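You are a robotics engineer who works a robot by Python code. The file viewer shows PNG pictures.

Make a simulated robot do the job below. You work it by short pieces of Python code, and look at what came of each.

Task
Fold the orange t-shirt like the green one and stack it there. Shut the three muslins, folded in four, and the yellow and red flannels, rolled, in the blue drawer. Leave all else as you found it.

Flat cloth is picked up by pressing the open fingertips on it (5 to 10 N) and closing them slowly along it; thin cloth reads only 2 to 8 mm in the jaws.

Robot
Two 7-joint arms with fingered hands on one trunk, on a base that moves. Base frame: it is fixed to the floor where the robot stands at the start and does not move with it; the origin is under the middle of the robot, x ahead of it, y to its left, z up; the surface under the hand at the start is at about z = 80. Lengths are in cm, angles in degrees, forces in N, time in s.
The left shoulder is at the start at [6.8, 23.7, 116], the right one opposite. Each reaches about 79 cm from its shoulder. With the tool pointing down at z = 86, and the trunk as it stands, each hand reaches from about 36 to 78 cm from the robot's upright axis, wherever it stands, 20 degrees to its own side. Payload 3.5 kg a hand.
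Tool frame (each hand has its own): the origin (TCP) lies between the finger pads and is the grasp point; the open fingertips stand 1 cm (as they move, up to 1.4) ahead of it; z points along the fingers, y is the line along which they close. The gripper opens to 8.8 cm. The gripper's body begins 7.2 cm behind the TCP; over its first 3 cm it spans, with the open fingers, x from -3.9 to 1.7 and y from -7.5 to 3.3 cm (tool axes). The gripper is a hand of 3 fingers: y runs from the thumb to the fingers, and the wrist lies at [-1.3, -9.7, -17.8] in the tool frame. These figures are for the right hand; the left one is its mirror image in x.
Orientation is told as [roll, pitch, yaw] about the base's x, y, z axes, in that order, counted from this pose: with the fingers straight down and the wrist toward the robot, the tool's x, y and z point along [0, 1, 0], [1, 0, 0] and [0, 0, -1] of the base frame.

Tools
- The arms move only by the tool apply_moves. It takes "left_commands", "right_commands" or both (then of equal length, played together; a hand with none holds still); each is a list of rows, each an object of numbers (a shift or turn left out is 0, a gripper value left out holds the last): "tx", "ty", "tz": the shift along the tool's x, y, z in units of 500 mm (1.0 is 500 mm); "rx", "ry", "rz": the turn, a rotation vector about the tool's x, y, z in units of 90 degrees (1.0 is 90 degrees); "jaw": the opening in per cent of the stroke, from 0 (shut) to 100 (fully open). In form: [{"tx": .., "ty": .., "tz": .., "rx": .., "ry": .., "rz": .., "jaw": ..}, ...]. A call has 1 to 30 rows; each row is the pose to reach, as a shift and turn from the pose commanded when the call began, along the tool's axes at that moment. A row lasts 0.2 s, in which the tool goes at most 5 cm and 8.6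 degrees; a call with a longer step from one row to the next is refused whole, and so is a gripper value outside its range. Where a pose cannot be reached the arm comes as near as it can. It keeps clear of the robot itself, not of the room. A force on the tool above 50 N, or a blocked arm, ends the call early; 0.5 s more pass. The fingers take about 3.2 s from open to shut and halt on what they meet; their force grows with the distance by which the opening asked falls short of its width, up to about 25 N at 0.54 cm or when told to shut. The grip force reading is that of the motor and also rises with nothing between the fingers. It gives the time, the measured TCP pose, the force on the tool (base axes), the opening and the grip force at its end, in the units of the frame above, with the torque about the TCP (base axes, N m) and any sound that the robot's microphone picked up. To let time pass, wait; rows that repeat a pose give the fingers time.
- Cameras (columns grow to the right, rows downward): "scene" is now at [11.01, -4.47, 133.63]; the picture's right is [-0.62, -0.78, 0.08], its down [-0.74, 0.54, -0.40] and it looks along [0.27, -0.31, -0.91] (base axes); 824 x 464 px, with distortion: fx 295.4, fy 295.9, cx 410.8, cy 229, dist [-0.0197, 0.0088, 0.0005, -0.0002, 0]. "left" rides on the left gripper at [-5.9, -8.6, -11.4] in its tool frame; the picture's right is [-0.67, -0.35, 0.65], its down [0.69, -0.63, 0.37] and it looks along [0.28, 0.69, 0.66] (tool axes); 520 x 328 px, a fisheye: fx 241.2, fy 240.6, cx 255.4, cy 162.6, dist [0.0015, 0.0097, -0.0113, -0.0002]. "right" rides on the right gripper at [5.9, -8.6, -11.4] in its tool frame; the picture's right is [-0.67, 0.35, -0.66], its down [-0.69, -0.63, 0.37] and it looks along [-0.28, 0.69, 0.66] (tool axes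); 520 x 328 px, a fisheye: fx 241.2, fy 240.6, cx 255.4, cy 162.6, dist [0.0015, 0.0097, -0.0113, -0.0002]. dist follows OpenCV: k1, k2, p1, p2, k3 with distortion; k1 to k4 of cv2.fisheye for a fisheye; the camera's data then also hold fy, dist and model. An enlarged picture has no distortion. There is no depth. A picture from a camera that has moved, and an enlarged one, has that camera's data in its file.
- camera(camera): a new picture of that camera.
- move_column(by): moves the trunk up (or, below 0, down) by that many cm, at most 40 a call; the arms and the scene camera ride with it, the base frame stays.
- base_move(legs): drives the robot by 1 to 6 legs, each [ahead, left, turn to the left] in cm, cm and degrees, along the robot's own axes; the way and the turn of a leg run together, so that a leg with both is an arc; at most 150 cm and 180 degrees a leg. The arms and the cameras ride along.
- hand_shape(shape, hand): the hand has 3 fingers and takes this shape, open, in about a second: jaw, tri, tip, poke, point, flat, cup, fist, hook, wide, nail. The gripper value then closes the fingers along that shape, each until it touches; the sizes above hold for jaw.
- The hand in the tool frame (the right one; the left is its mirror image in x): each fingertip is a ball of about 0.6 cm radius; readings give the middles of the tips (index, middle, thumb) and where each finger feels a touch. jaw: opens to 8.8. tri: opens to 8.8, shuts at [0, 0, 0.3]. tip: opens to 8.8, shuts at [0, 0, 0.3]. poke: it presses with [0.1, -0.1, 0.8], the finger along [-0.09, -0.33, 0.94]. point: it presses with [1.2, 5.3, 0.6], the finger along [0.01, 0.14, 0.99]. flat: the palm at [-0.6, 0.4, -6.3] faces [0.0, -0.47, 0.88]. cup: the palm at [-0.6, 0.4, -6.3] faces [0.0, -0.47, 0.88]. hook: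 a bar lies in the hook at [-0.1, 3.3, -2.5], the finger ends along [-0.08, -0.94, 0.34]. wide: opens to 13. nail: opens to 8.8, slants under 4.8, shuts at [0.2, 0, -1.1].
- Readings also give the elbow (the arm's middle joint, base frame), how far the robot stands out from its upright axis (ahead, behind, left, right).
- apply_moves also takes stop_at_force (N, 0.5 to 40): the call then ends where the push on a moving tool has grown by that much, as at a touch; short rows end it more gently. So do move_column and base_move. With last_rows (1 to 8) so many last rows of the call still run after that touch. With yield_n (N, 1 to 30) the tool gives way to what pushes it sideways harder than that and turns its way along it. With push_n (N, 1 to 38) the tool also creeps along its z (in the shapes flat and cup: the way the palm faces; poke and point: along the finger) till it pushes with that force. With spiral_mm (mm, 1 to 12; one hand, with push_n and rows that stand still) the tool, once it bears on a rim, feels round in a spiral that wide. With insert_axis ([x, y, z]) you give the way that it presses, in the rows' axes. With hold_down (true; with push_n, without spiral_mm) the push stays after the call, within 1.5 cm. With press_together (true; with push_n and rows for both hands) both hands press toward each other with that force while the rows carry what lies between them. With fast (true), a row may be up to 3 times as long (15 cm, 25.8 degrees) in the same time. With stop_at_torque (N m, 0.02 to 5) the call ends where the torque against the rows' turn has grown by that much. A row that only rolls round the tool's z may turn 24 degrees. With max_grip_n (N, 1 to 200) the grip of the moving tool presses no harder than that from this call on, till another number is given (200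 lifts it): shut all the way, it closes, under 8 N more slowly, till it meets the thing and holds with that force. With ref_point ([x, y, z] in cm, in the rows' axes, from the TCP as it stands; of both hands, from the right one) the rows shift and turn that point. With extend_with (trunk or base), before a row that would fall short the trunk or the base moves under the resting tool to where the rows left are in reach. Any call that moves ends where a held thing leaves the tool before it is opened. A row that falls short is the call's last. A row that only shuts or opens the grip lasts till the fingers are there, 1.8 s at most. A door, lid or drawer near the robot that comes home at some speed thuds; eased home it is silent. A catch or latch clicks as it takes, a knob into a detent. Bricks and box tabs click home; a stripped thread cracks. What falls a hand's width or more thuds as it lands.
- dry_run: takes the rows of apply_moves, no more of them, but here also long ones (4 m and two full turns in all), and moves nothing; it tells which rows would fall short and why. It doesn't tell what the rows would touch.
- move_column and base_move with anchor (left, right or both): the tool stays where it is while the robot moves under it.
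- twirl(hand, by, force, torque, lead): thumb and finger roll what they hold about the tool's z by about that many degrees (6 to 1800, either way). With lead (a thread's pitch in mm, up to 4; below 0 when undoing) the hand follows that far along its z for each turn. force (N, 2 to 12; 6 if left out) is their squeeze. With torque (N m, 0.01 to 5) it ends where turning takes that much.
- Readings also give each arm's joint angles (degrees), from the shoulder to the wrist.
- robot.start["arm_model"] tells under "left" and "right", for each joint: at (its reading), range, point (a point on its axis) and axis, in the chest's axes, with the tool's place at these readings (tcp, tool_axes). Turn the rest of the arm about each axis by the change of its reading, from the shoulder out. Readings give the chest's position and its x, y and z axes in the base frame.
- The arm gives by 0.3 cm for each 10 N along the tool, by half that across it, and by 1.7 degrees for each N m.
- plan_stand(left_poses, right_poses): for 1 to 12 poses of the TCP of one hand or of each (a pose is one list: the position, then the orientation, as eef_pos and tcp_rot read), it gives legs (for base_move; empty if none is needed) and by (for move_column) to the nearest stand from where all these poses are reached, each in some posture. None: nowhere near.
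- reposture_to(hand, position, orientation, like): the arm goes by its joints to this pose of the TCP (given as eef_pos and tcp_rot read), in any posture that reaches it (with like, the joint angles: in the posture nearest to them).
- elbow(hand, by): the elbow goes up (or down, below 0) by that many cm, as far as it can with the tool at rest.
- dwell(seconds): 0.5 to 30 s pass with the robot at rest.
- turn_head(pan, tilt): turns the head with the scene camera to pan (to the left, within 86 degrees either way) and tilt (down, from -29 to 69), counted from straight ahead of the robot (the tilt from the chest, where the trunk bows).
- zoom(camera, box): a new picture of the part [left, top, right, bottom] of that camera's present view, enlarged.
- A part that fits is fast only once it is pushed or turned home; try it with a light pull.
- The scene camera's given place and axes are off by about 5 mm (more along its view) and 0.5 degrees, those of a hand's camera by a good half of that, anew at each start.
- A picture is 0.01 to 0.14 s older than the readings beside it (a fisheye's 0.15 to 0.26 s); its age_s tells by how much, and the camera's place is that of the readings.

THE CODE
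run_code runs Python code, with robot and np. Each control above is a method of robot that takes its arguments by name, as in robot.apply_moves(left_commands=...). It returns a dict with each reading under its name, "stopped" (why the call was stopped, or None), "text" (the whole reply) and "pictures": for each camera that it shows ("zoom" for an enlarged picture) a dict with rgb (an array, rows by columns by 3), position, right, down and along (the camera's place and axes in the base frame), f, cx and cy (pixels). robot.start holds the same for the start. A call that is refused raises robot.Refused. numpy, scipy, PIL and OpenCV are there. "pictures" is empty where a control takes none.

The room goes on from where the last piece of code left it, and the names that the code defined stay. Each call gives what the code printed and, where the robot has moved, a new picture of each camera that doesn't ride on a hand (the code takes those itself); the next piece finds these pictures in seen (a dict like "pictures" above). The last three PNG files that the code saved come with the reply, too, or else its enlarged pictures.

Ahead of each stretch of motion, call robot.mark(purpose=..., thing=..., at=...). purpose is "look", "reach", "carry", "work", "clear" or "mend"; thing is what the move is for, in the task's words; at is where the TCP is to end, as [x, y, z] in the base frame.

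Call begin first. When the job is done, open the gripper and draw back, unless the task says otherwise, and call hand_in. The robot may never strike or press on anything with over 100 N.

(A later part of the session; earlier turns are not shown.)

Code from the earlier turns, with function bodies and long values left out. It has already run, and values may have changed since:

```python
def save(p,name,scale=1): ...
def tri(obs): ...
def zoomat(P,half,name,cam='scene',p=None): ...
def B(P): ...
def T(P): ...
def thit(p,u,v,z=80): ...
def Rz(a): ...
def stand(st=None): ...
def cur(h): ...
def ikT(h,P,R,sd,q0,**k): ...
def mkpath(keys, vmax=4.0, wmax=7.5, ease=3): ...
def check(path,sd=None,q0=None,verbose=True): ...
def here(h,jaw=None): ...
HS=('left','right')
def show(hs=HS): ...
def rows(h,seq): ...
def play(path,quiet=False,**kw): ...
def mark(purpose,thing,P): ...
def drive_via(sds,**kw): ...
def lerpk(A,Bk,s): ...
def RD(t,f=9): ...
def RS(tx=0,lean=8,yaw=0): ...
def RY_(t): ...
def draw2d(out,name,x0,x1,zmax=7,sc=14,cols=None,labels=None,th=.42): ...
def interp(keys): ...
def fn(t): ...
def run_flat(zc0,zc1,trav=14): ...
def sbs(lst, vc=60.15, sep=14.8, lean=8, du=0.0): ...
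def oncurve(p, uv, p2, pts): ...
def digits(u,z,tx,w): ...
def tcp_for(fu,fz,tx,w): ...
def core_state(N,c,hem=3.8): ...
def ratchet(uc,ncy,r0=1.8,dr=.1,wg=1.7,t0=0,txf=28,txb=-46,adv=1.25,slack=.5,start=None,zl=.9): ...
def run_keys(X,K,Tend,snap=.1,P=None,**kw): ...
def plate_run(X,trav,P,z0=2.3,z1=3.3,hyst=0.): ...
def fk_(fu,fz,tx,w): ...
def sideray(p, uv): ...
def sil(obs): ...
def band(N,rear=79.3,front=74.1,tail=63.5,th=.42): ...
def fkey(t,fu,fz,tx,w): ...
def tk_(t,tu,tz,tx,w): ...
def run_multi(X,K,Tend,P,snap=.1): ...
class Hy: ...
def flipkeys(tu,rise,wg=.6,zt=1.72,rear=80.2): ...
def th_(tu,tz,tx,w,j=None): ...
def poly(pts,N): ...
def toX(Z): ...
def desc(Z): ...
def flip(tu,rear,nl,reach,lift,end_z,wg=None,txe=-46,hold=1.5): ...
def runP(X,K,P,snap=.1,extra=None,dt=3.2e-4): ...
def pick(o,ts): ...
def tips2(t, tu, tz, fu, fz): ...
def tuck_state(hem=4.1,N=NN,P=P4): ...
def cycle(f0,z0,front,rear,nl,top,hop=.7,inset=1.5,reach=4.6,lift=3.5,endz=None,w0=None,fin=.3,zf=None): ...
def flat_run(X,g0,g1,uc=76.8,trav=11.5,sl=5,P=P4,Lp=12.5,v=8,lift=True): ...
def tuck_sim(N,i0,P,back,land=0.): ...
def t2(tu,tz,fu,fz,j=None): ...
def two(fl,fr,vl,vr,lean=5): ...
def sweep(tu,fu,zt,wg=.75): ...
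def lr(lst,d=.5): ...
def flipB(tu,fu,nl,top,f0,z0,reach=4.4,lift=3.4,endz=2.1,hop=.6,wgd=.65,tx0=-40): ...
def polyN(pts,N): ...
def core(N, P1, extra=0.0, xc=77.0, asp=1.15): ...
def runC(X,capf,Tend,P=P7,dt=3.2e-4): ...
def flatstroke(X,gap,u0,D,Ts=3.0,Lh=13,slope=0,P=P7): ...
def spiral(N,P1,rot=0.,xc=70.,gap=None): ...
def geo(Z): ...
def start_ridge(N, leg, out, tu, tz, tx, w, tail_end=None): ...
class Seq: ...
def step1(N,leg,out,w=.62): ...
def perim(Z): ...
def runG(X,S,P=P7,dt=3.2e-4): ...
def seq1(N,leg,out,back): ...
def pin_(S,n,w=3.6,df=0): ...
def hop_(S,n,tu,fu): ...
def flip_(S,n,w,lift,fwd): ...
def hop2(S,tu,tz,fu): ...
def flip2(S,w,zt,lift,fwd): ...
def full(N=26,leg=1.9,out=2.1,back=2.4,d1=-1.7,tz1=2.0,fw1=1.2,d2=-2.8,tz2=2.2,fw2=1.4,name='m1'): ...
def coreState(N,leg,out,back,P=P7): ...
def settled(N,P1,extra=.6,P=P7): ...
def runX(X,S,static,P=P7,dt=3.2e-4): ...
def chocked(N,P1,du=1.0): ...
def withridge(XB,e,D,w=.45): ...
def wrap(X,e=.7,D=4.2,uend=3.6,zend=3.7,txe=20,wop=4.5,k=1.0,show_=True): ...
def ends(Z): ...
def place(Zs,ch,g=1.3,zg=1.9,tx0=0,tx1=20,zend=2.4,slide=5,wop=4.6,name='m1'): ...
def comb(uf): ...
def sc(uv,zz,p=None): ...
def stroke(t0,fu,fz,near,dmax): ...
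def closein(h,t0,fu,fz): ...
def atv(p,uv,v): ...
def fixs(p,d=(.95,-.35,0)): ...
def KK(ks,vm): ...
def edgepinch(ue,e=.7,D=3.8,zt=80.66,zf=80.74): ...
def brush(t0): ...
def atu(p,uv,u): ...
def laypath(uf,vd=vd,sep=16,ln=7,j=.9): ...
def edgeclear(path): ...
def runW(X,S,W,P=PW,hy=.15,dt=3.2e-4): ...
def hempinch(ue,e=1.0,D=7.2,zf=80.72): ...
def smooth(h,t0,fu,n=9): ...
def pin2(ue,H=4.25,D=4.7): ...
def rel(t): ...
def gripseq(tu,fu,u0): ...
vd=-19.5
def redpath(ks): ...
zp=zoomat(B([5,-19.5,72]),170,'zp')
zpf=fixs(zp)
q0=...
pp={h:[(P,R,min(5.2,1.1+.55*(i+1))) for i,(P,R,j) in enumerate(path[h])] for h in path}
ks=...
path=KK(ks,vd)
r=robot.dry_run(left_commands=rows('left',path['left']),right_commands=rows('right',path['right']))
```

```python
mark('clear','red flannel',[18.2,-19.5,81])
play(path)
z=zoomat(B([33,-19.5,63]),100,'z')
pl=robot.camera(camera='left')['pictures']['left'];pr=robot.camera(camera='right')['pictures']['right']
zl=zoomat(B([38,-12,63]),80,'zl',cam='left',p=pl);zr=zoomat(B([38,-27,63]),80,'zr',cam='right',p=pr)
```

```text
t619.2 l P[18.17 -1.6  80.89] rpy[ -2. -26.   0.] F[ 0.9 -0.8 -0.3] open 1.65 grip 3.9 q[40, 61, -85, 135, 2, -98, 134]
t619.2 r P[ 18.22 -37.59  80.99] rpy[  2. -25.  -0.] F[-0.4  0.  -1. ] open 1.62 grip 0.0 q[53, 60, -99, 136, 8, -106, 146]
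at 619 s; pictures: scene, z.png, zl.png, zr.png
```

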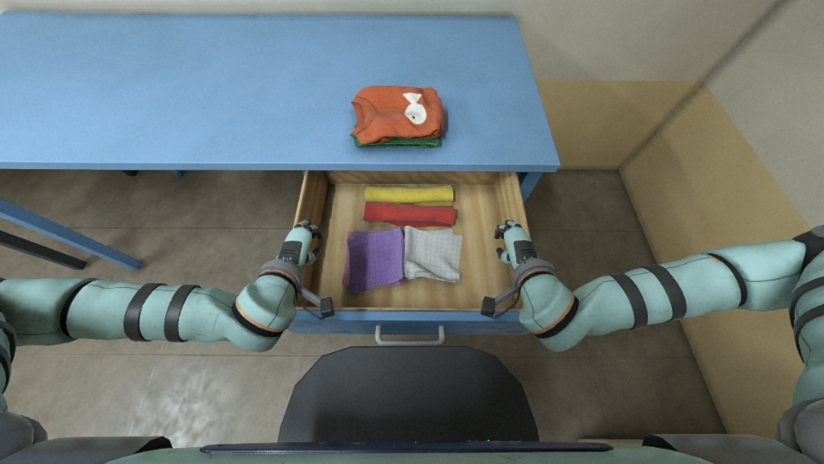

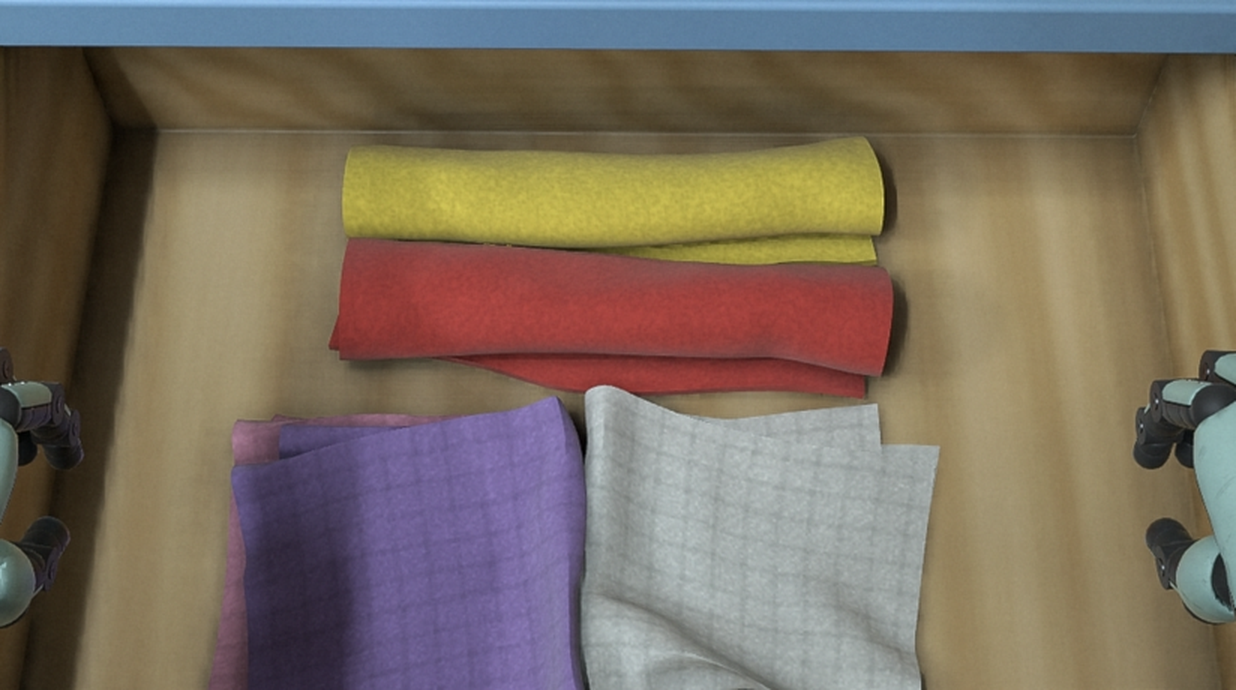

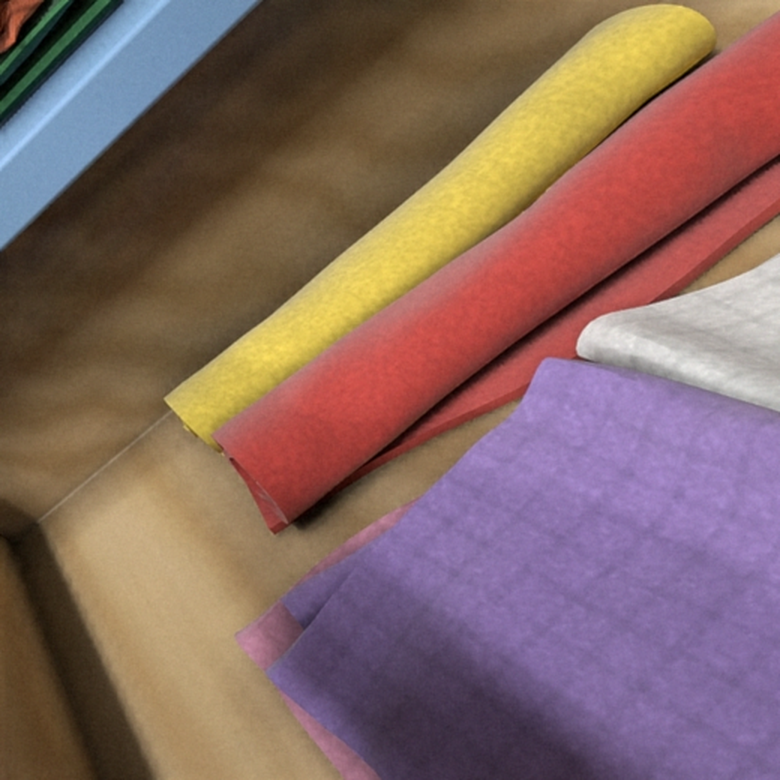

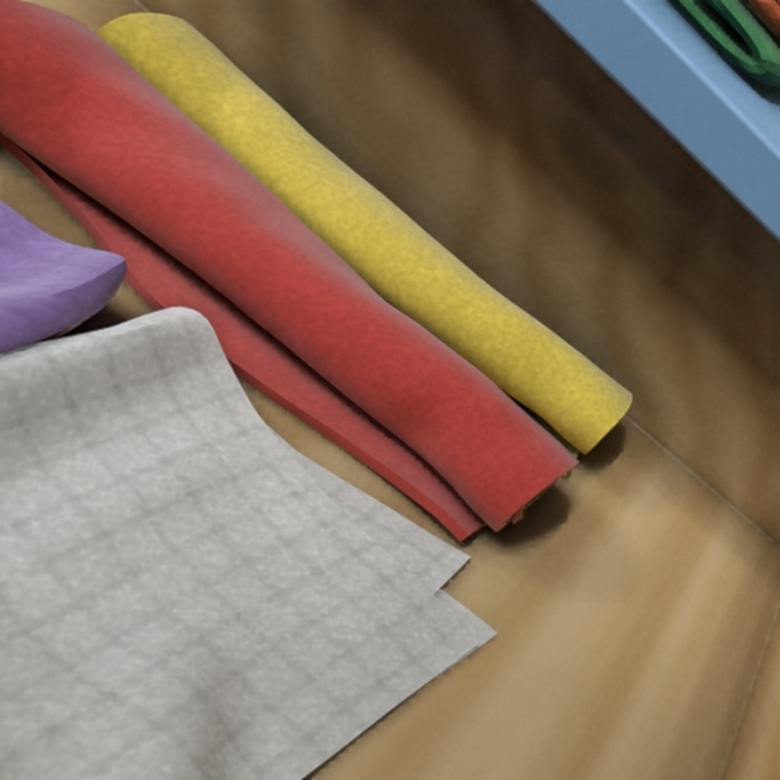

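```python
zl2=zoomat(B([38,-7.3,62.7]),28,'zl',cam='left',p=pl);zr2=zoomat(B([38,-31.8,62.7]),28,'zr',cam='right',p=pr)
zf=fixs(z)
for nm,a,b,zz in [('Lnear',342,358,62.4),('Lfar',348,239,63.3),('Mnear',620,354,62.4),('Mfar',620,256,63.3),('Rnear',882,375,62.4),('Rfar',888,267,63.3),('tailL',330,347,61.3),('tailM',640,394,61.2),('tailR',865,396,61.2)]:
    print(nm,np.round(thit(zf,a/1.5,b/1.5,zz),1))
print('topL',np.round(T(tri([(zl,215/1.5,433/1.5),(zf,348/1.5,239/1.5)])),1),'topR',np.round(T(tri([(zr,577/1.5,462/1.5),(zf,891/1.5,280/1.5)])),1))
```

```text
Lnear [33.6 -7.4 62.4]
Lfar [39.4 -7.3 63.3]
Mnear [ 33.8 -20.   62.4]
Mfar [ 38.5 -19.9  63.3]
Rnear [ 32.8 -31.8  62.4]
Rfar [ 37.9 -32.2  63.3]
tailL [34.7 -6.6 61.3]
tailM [ 32.4 -20.9  61.2]
tailR [ 32.3 -31.1  61.2]
topL [38.6 -7.8 64.2] topR [ 36.2 -32.1  65.1]
at 619 s; pictures: zl.png, zr.png
```

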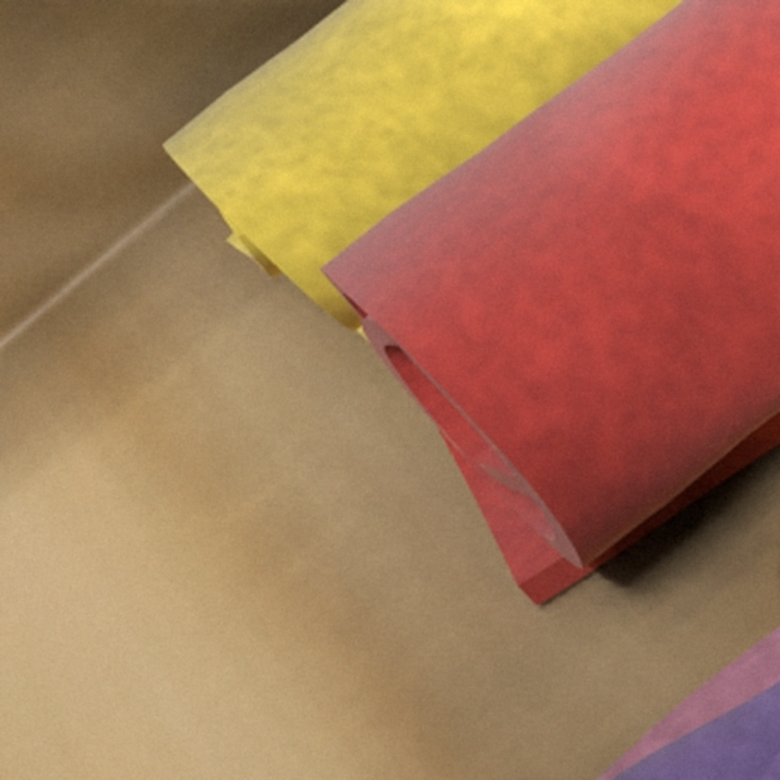

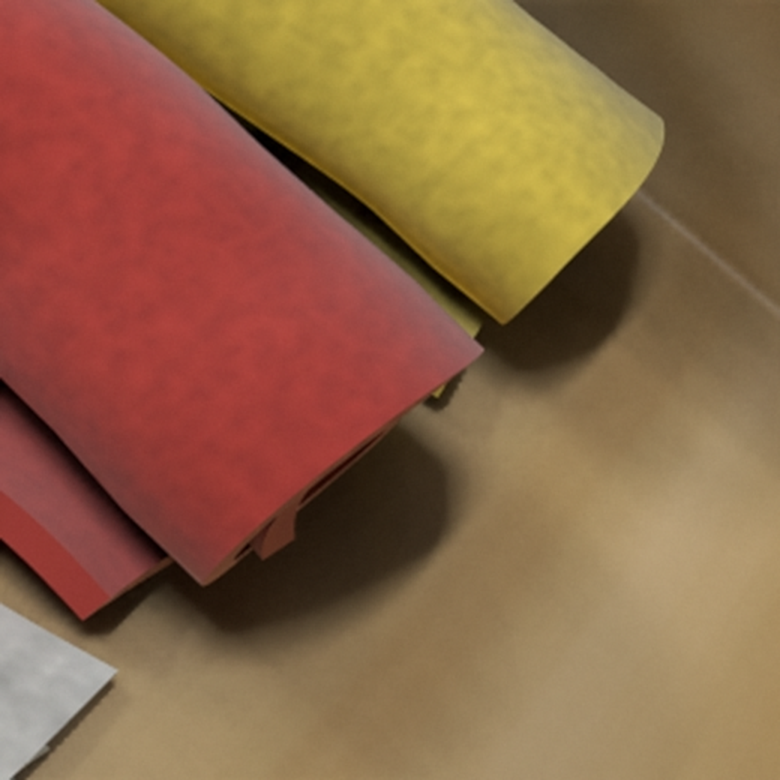

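```python
zm=zoomat(B([23,-18,62.5]),75,'zm');zs=zoomat(B([52,-16.5,84]),65,'zs')
zmf=fixs(zm)
```

```text
at 619 s; pictures: zm.png, zs.png
```

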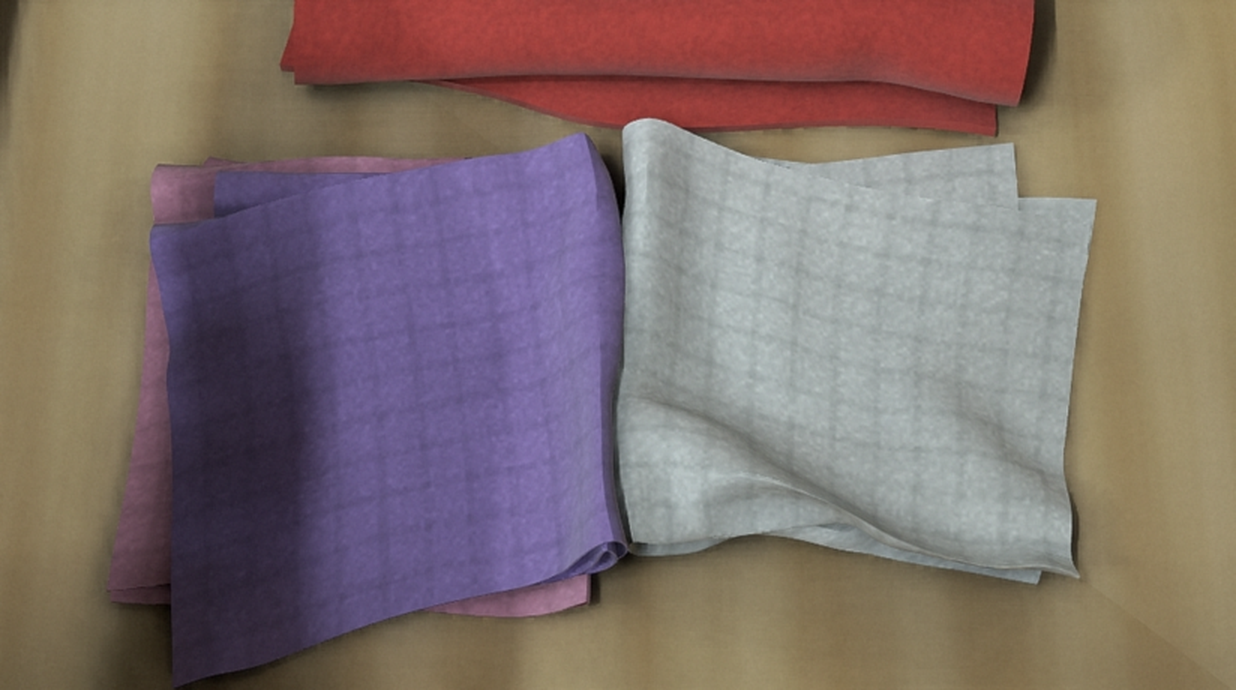

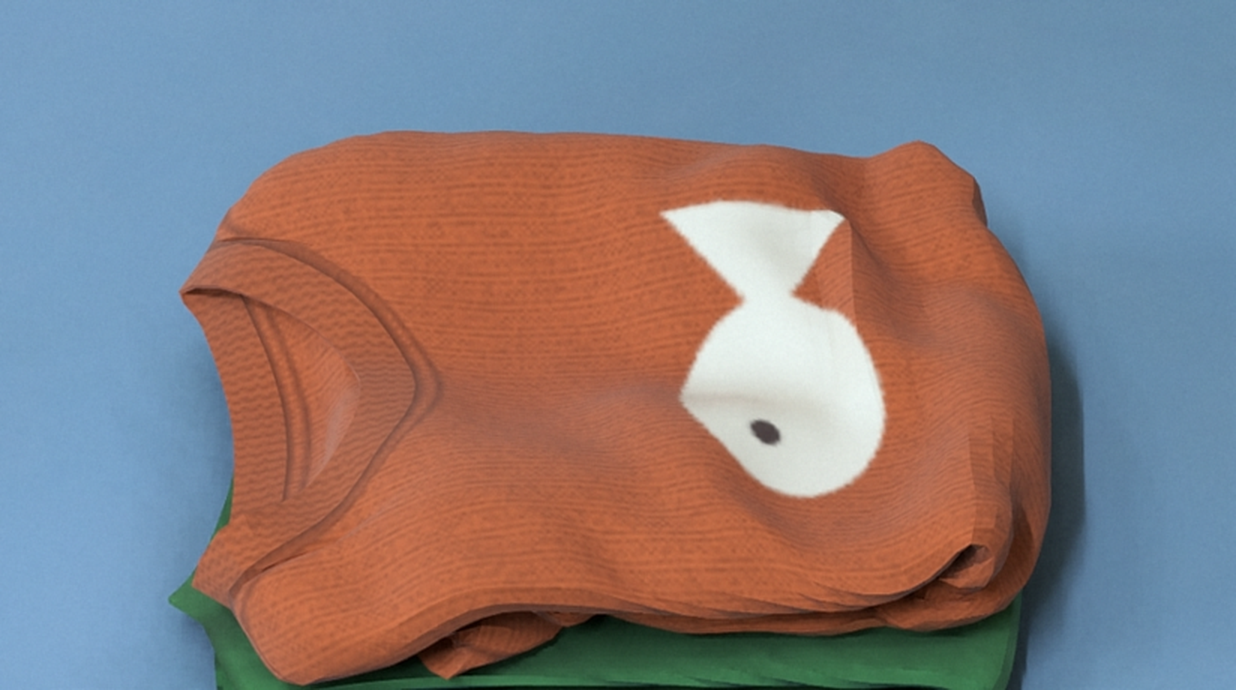

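```python
s0=stand()
def shutkeys(sd,du,zp=73,sep=18,txp=-46):
    keys={h:[(cur(h)[0]+np.array([du,0,0]),cur(h)[1],1.5)] for h in HS}
    for u,zz,tx,j in [(2.2,79.6,-32,1.0),(0.6,76.3,-40,.5),(1.4,zp+.3,txp,.5),(6,zp,txp,.5),(20,zp,txp,.5),(36,zp,txp,.5),(38.1,zp,txp,.5)]:
        for h in HS: keys[h].append((np.array([u,-19.9+(sep if h=='left' else -sep),zz]),RS(tx,0)[h],j))
    return keys
for ub in (-30,-32,-34):
    sd=np.array([ub,s0[1],0]);p_=mkpath(shutkeys(sd,ub-s0[0]),vmax=2.5);print(ub);check(p_,sd)
    q,_,_=check({h:p_[h][:5] for h in HS},sd)
print(robot.start['arm_model']['right']['range'])
```

```text
-30
N 23 err {'left': (np.float64(0.02), 0), 'right': (np.float64(0.02), 0)} gap 19.5 3 low 72.4 jump 9 {'left': [60.0, 25.0, -96.0, 45.0, -27.0, -58.0, 160.0], 'right': [65.0, 24.0, -110.0, 45.0, -16.0, -62.0, 168.0]}
N 5 err {'left': (np.float64(0.02), 0), 'right': (np.float64(0.02), 0)} gap 19.5 3 low 78.1 jump 9 {'left': [25.0, 53.0, -95.0, 127.0, -24.0, -112.0, 144.0], 'right': [35.0, 52.0, -106.0, 126.0, -14.0, -124.0, 157.0]}
-32
N 22 err {'left': (np.float64(0.01), 18), 'right': (np.float64(0.01), 21)} gap 19.6 2 low 72.4 jump 10 {'left': [61.0, 19.0, -97.0, 33.0, -31.0, -51.0, 164.0], 'right': [64.0, 19.0, -109.0, 34.0, -21.0, -55.0, 169.0]}
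N 5 err {'left': (np.float64(0.01), 3), 'right': (np.float64(0.01), 3)} gap 19.6 2 low 75.1 jump 9 {'left': [26.0, 50.0, -94.0, 118.0, -28.0, -110.0, 148.0], 'right': [35.0, 49.0, -105.0, 118.0, -17.0, -122.0, 160.0]}
-34
N 21 err {'left': (np.float64(0.47), 20), 'right': (np.float64(0.39), 20)} gap 19.6 2 low 72.4 jump 28 {'left': [59.0, 10.0, -74.0, 13.0, -64.0, -38.0, 169.0], 'right': [59.0, 11.0, -72.0, 14.0, -65.0, -38.0, 169.0]}
N 5 err {'left': (np.float64(0.01), 3), 'right': (np.float64(0.01), 2)} gap 19.6 2 low 72.7 jump 10 {'left': [28.0, 47.0, -93.0, 110.0, -30.0, -107.0, 151.0], 'right': [37.0, 46.0, -105.0, 110.0, -19.0, -118.0, 162.0]}
[[-66.0, 170.0], [-23.0, 147.0], [-147.0, 147.0], [2.0, 144.0], [-164.0, 164.0], [-164.0, 164.0], [-172.0, 172.0]]
at 619 s; pictures: none, as the robot has not moved
```

```python
mark('reach','blue drawer',[2.5,-19.9,73])
drive_via([(-30.5,-19.9,0)]);show()
zp=zoomat(B([5,-19.5,72]),170,'zp');zpf=fixs(zp)
def shutkeys2(zp=73,sep=18,txp=-43):
    keys={h:[here(h,1.5)] for h in HS}
    for u,zz,tx,j in [(2.4,79.9,-31,1.0),(0.6,76.6,-38,.5),(1.2,zp+.4,txp,.5),(2.3,zp,txp,.5)]:
        for h in HS: keys[h].append((np.array([u,-19.9+(sep if h=='left' else -sep),zz]),RS(tx,0)[h],j))
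    return keys
path=mkpath(shutkeys2(),vmax=2.6,ease=2);check(path)
def panelclear(P,R,j):
    E=np.array([[0,-.65-j/2,.9],[0,0,.9],[0,.65+j/2,.9],[0,1.25+j/2,.3],[0,2+max(0,j-1.5)/2,0],[0,3.3,-2],[0,4.2,-4],[0,4.2,-8]]);W=P+E@R.T;W=np.concatenate([np.linspace(W[i],W[i+1],8) for i in range(len(W)-1)])
    return round(float(np.hypot(np.maximum(4.3-W[:,0],0),np.maximum(W[:,2]-77,0)).min()),1)
print([panelclear(*k) for k in path['right']]);print(np.round([k[0] for k in path['right']],1))
full={h:path[h]+[(path[h][-1][0]+np.array([d,0,0]),path[h][-1][1],.5) for d in np.linspace(3,36,12)] for h in HS}
r=robot.dry_run(left_commands=rows('left',full['left']),right_commands=rows('right',full['right']));print(r['text'][:400])
```

```text
stand [-30.64 -20.31   0.  ] [42.0, 26.0, 54.0, 53.0]
t620.9 l P[ 7.61 -1.75 80.9 ] rpy[ -2. -26.   0.] F[ 0.1 -0.1  0.4] open 1.65 grip 0.1 q[40, 61, -85, 135, 2, -98, 134]
t620.9 r P[  7.62 -37.72  80.97] rpy[  2. -25.  -0.] F[ 0.5 -0.4 -1.9] open 1.62 grip 0.1 q[53, 60, -99, 135, 9, -106, 146]
N 7 err {'left': (np.float64(0.0), 3), 'right': (np.float64(0.0), 3)} gap 19.6 2 low 73.2 jump 8 {'left': [26.0, 48.0, -95.0, 113.0, -29.0, -109.0, 151.0], 'right': [35.0, 47.0, -106.0, 113.0, -18.0, -121.0, 162.0]}
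[2.5, 2.3, 2.5, 2.2, 2.1, 1.6, 0.5]
[[  6.5 -37.8  80.9]
 [  4.2 -37.9  80.6]
 [  2.1 -37.9  79.7]
 [  0.9 -37.9  77.8]
 [  0.7 -37.9  75.6]
 [  1.2 -37.9  73.4]
 [  2.3 -37.9  73. ]]
every row is in reach
left fingertips at the last pose, as now bent (base frame): [[38.6, -8.8, 73.8], [38.8, -7.4, 73.8], [36.6, -8.0, 72.0]]
right fingertips at the last pose, as now bent (base frame): [[32.9, -43.4, 73.8], [32.7, -44.8, 73.8], [30.8, -43.6, 71.9]]
at 621 s; pictures: scene, zp.png
```

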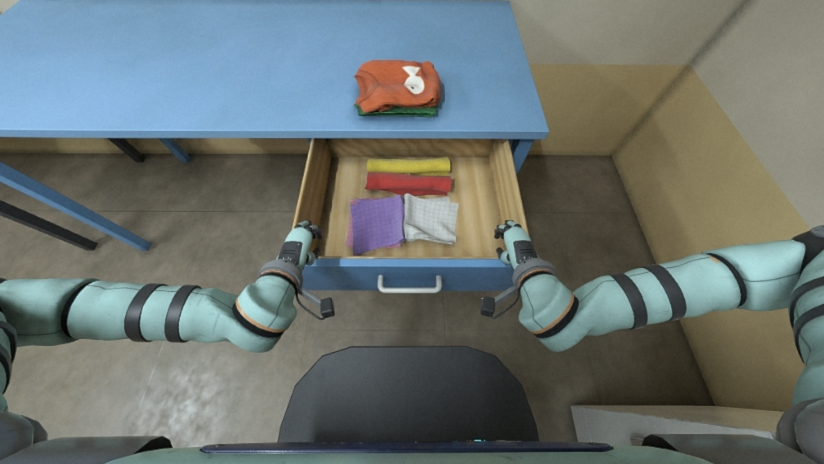

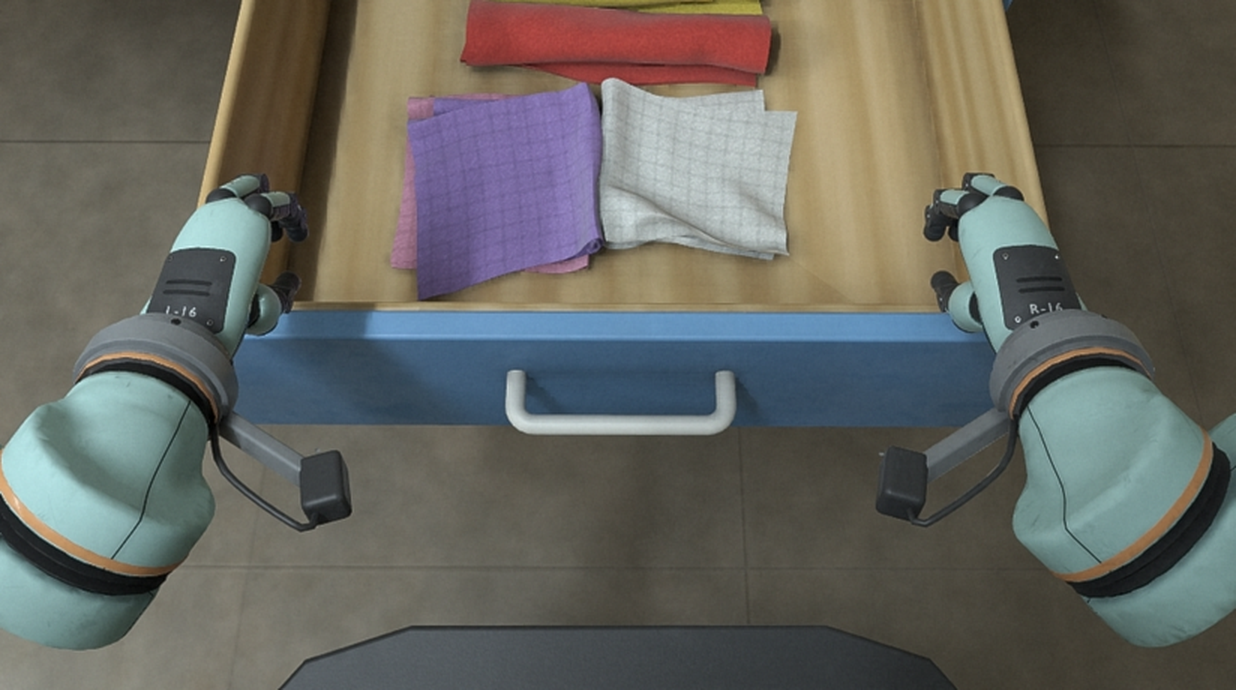

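```python
mark('reach','blue drawer',[2.3,-19.9,73])
play(path)
st=np.array([.4,.5,.8,1.2,1.6,2,2.3,2.5,2.5,2.5,2.5,2.5,2.5,2.3,2.1,1.8,1.4,1.0,.7,.4]);st*=33.4/st.sum()
push={h:[(path[h][-1][0]+np.array([d,0,0]),path[h][-1][1],.5) for d in np.cumsum(st)] for h in HS}
mark('work','blue drawer',[37.9,-19.9,73])
r=play(push);print(r.get('stopped'),[l for l in r['text'].split('\n') if 'sound' in l.lower() or 'touch' in l.lower() or 'hear' in l.lower()])
zp=zoomat(B([38,-19.9,72]),130,'zp')
pr=robot.camera(camera='right')['pictures']['right'];save(pr,'r',2)
```

```text
t622.8 l P[ 2.36 -1.89 73.  ] rpy[  0. -43.   0.] F[-1.2  2.3 -0.3] open 0.7 grip 0.0 q[26, 48, -95, 114, -29, -109, 151]
t622.8 r P[  2.33 -37.87  73.01] rpy[  0. -43.  -0.] F[-0.2 -0.4 -0.8] open 0.75 grip 7.7 q[30, 48, -100, 114, -24, -114, 155]
  > left_touch: [-, [0.86, 2.5, 0.01], -]
  > right_touch: [-, [-0.86, 2.53, -0.06], -]
t627.3 l P[35.61 -1.93 73.  ] rpy[ -0. -43.  -0.] F[-3.6  2.4 -0.2] open 0.65 grip 0.1 q[60, 31, -94, 57, -22, -60, 153]
t627.3 r P[ 35.51 -37.87  73.11] rpy[ -0. -43.   0.] F[-7.9 -0.1 -0.8] open 0.65 grip 0.1 q[61, 31, -96, 58, -20, -62, 155]
None ['left_touch: [-, [0.86, 2.5, 0.01], -]', 'right_touch: [-, [-0.86, 2.53, -0.06], -]']
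at 627 s; pictures: scene, zp.png, r.png
```

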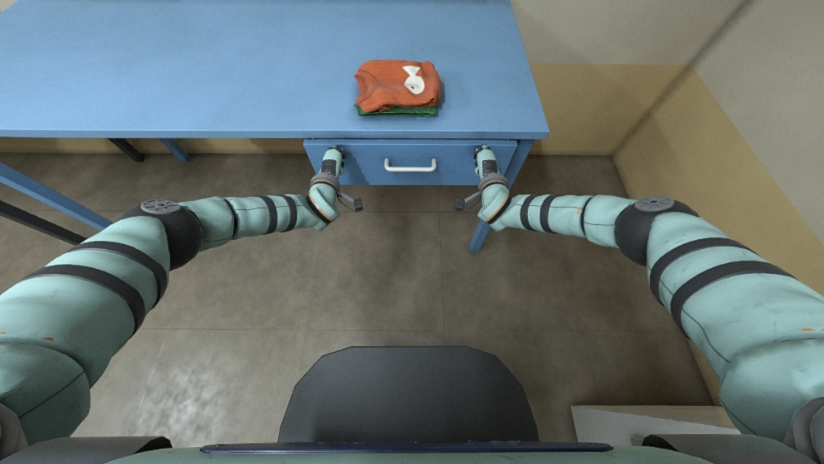

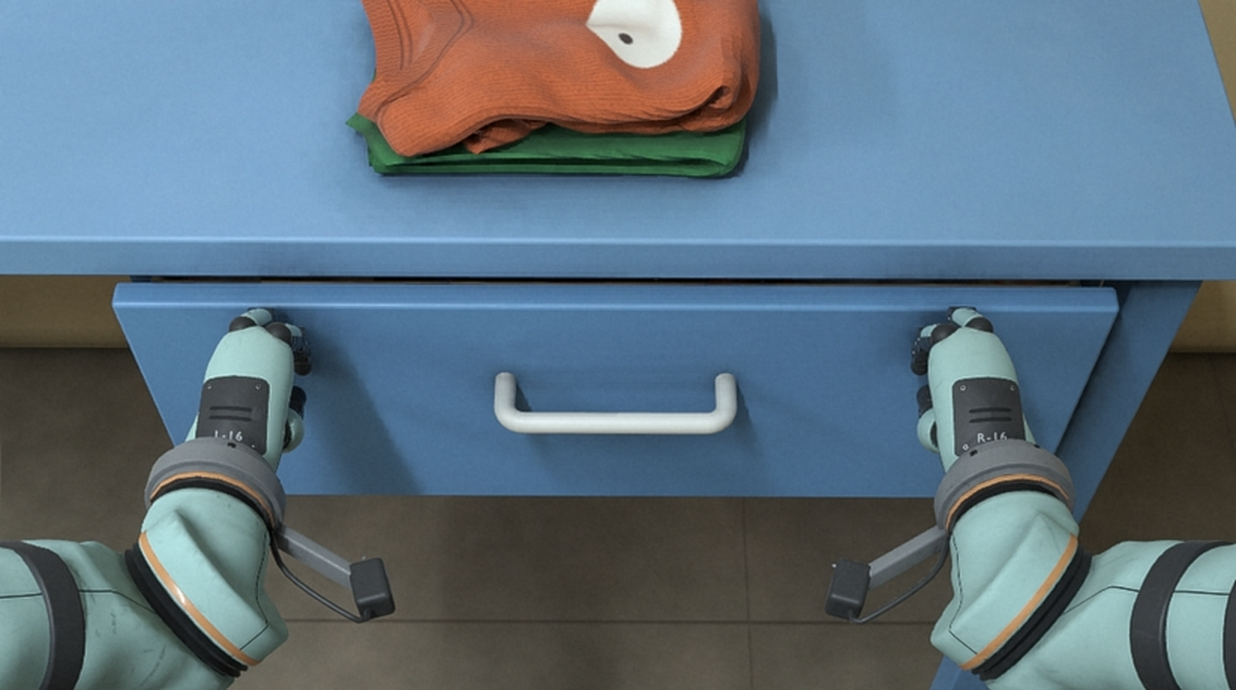

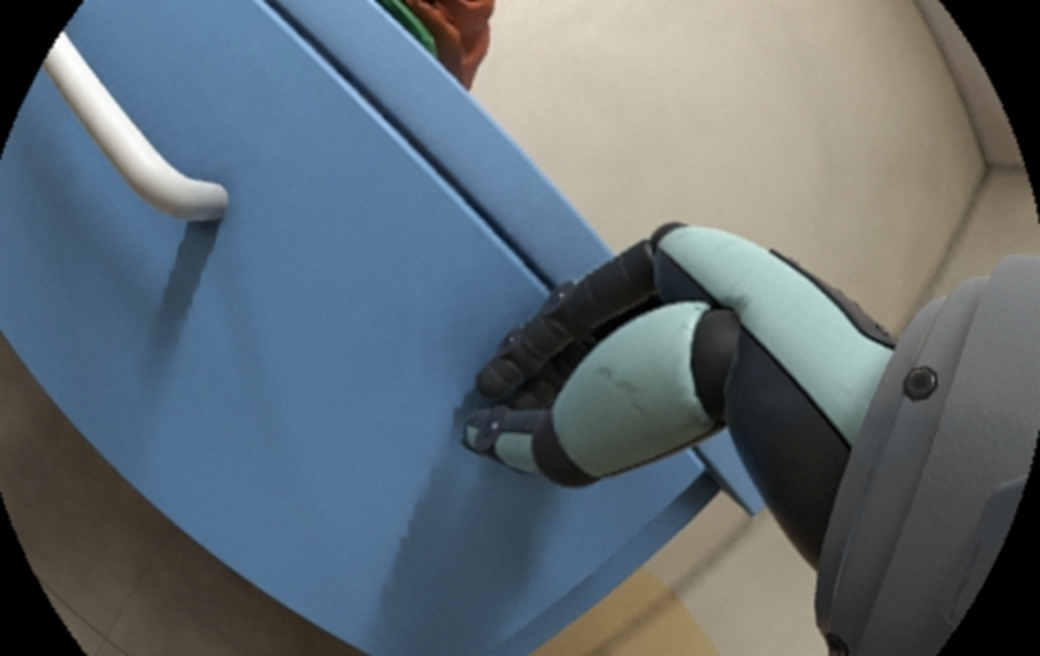

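```python
P0={h:push[h][-1] for h in HS}
fin={h:[(P0[h][0]+np.array([d,0,0]),P0[h][1],.5) for d in np.cumsum([.4,.4,.4,.3,.3,.25,.2,.2,.2,.2,.2])] for h in HS}
r=play(fin,stop_at_force=7);print(r.get('stopped'));print(r['text'][:500])
zp=zoomat(B([38,-19.9,72]),130,'zp');zpf=fixs(zp)
pr=robot.camera(camera='right')['pictures']['right'];save(pr,'r',2)
```

```text
STOPPED: stopped in row 8 (right hand): the force on the tool changed by as much as was asked; the commanded pose now lies on the row's line, as far along as the tool got
  > left_touch: [-, [0.92, 2.44, -0.15], -]
  > right_touch: [-, [-1.02, 2.36, -0.11], -]
  > heard: thud
  > stopped in row 8 (right hand): the force on the tool changed by as much as was asked; the commanded pose now lies on the row's line, as far along as the tool got
t629.4 l P[37.62 -1.94 72.95] rpy[  0. -43.   0.] F[-3.1  1.3  0.3] open 0.7 grip 0.0 q[61, 27, -94, 48, -24, -55, 155]
t629.4 r P[ 37.46 -37.79  73.12] rpy[ -0. -43.   0.] F[-11.2  -1.1  -0.5] open 0.57 grip 0.1 q[62, 27, -96, 50, -22, -57, 156]
stopped in row 8 (right hand): the force on the tool changed by as much as was asked; the commanded pose now lies on the row's line, as far along as the tool got
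t: 629.4
left_eef_pos: [36.8, -8.06, 72.95]
left_tcp_rot: [0.0, -42.9, -9.1]
left_contact_force: [-2.8, 1.8, 0.3]
left_wrist_torque: [-0.25, 0.37, 0.03]
left_opening: 0.7
left_grip_force: 0.0
left_shape: jaw
left_fingertips: [[-0.55, 0.78, 0.32], [0.92, 0.61, 0.22], [-0.02, -0.89, 0.19]]
left_touch: [-, [0.92, 2.44, -0.15], -]
left_joint angles: [60.8, 26.7, -93.9, 48.2, -24.3, -54.9, 154.6]
left_elbow: [2.0, 10.1, 99.0]
right_eef_pos: [30.78, -43.4, 73.12]
right_tcp_rot: [-0.2, -43.2, -9.3]
rig
at 629 s; pictures: scene, zp.png, r.png
```

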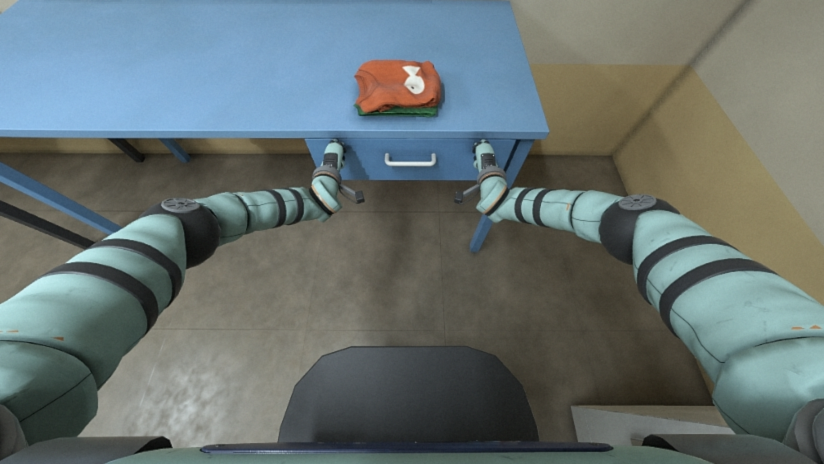

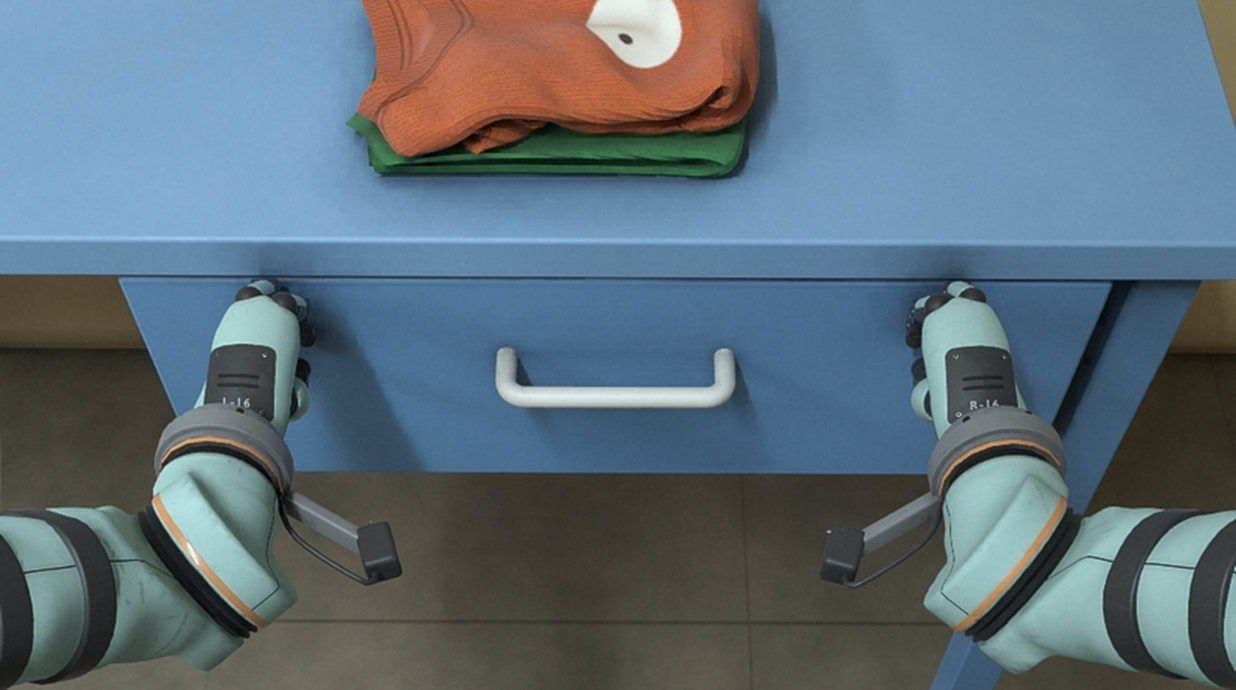

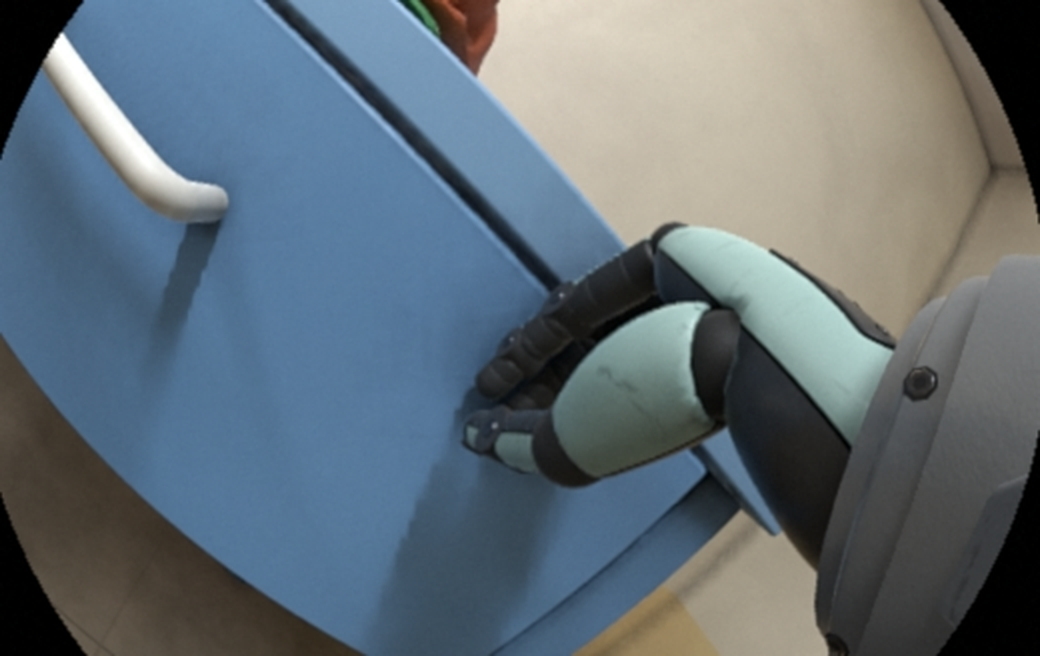

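```python
ks=[(36.8,73,-43,18,0,.6),(35,73.1,-43,18,0,.6),(32.2,73.4,-42,18,0,8.8),(28.8,74,-40,18,0,8.8),(25.4,74.8,-38,18,0,8.8),(22.4,75.6,-36,18,0,8.8),(20,76.4,-34,18,0,8.8),(18.3,77,-32.5,18,0,8.8),(17.3,77.4,-31.5,18,0,8.8),(17,77.5,-31,18,0,8.8)]
path=KK(ks,-19.9);check(path)
mark('clear','blue drawer',[17,-19.9,77.5])
r=play(path,max_grip_n=200)
zp=zoomat(B([42,-19.9,76]),130,'zp');zpf=fixs(zp)
pr=robot.camera(camera='right')['pictures']['right'];save(pr,'r',2)
pl=robot.camera(camera='left')['pictures']['left'];save(pl,'l',2)
```

```text
N 10 err {'left': (np.float64(0.02), 8), 'right': (np.float64(0.02), 8)} gap 19.6 0 low 73.2 jump 12 {'left': [49.0, 53.0, -88.0, 114.0, -1.0, -88.0, 136.0], 'right': [52.0, 54.0, -91.0, 114.0, -0.0, -89.0, 139.0]}
t631.8 l P[17.09 -1.8  77.47] rpy[  0. -31.  -0.] F[ 1.6  3.3 -0.3] open 8.7 grip 0.2 q[49, 54, -88, 114, -1, -88, 137]
t631.8 r P[ 17.26 -38.06  77.51] rpy[  0. -31.  -0.] F[ 0.8  0.1 -1.3] open 8.25 grip 0.0 q[51, 54, -90, 114, 0, -88, 138]
at 632 s; pictures: scene, zp.png, r.png, l.png
```

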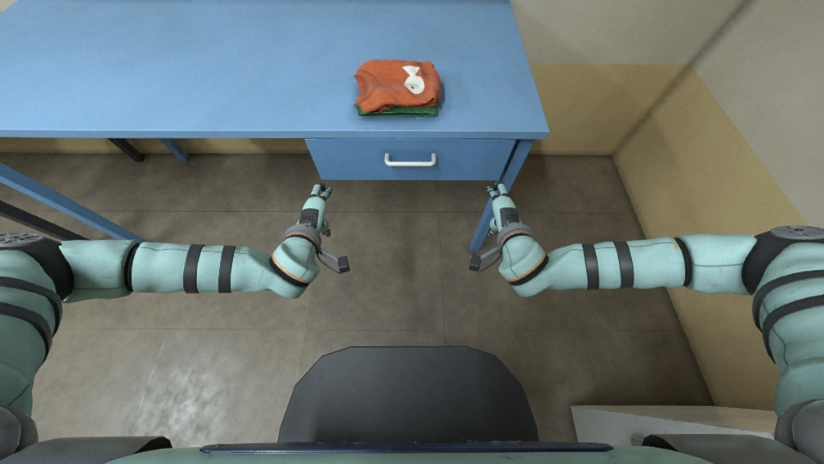

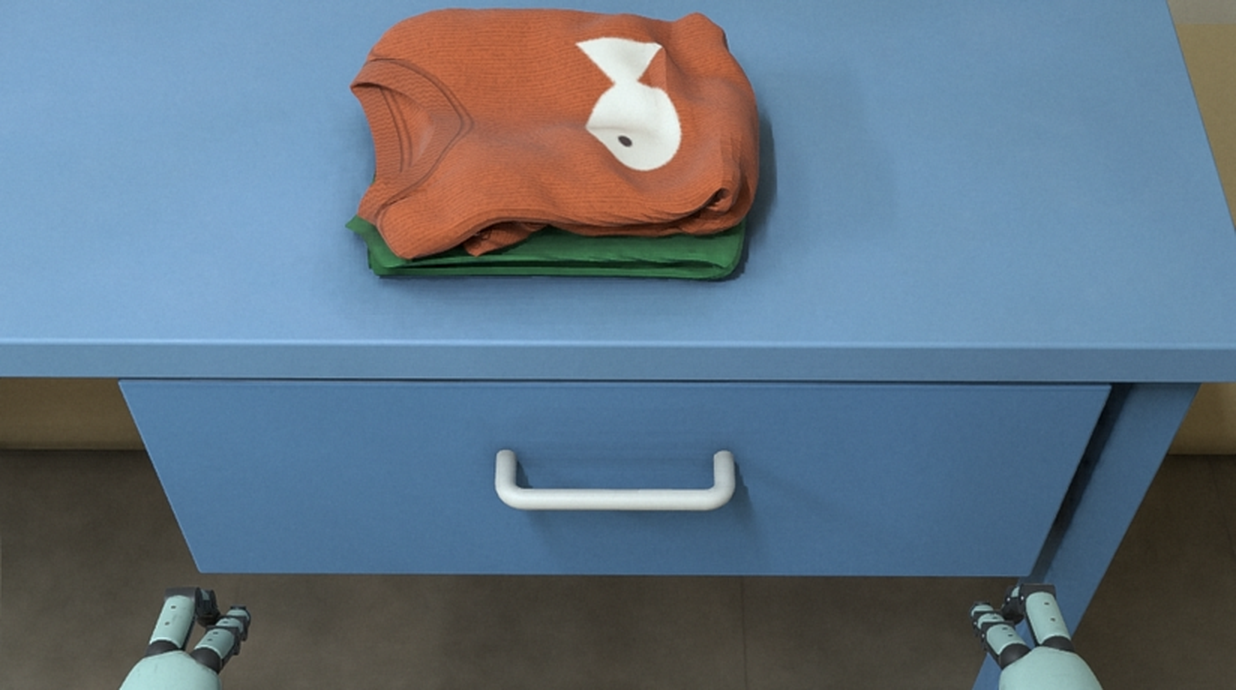

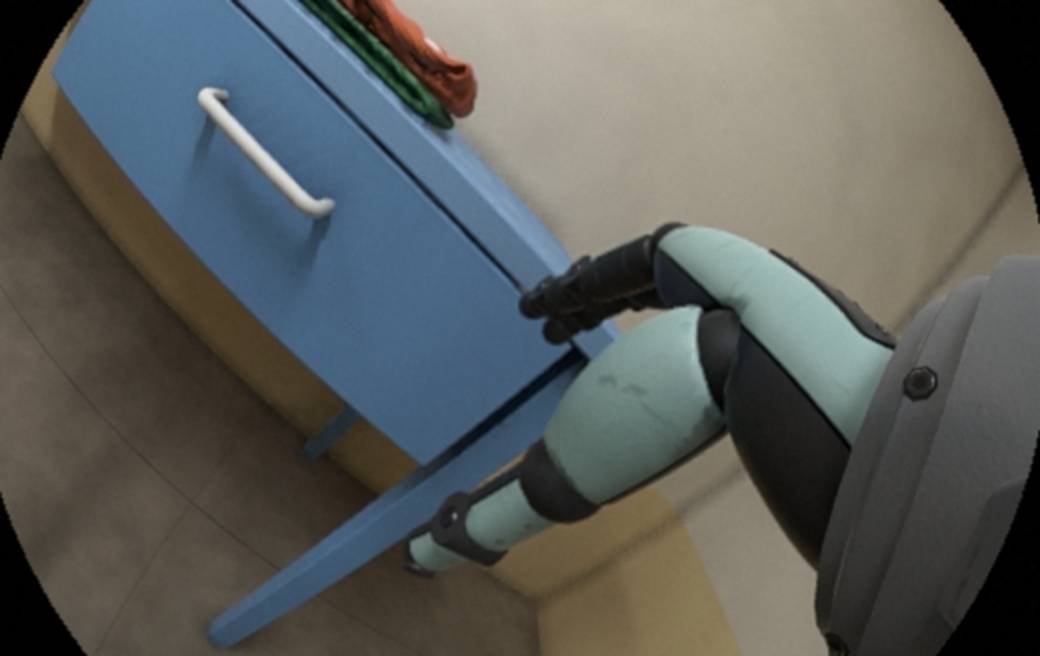

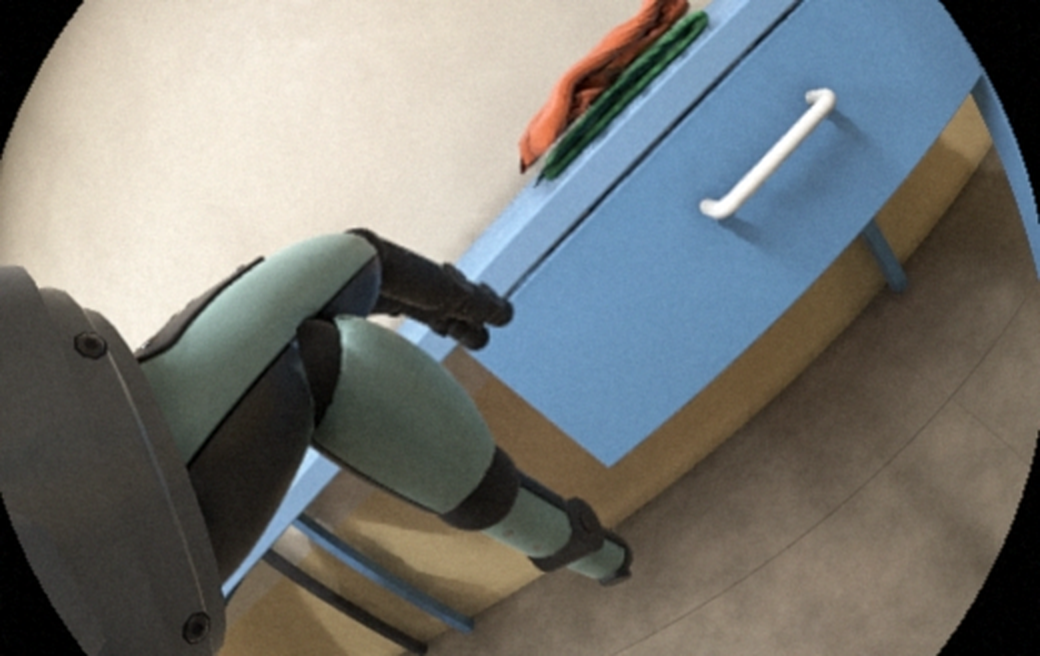

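```python
for nm,a,b,zz in [('topL',120,381,77),('topR',1111,386,77),('botL',200,572,59),('botR',1030,577,59),('bar',615,499,71),('edge',615,345,80)]: print(nm,np.round(thit(zpf,a/1.5,b/1.5,zz),1))
print('bar ends',np.round(T(tri([(pl,716/2,211/2),(pr,207/2,100/2)])),1),np.round(T(tri([(pl,826/2,100/2),(pr,315/2,209/2)])),1))
s=robot.camera(camera='scene')['pictures']['scene'];save(s,'s',1.5)
```

```text
topL [39.4  7.3 77. ]
topR [ 39.1 -47.5  77. ]
botL [39.9  7.7 59. ]
botR [ 39.5 -47.9  59. ]
bar [ 36.1 -20.1  71. ]
edge [ 39.  -20.1  80. ]
bar ends [ 36.7 -13.9  71. ] [ 36.1 -26.4  71.2]
at 632 s; pictures: s.png
```

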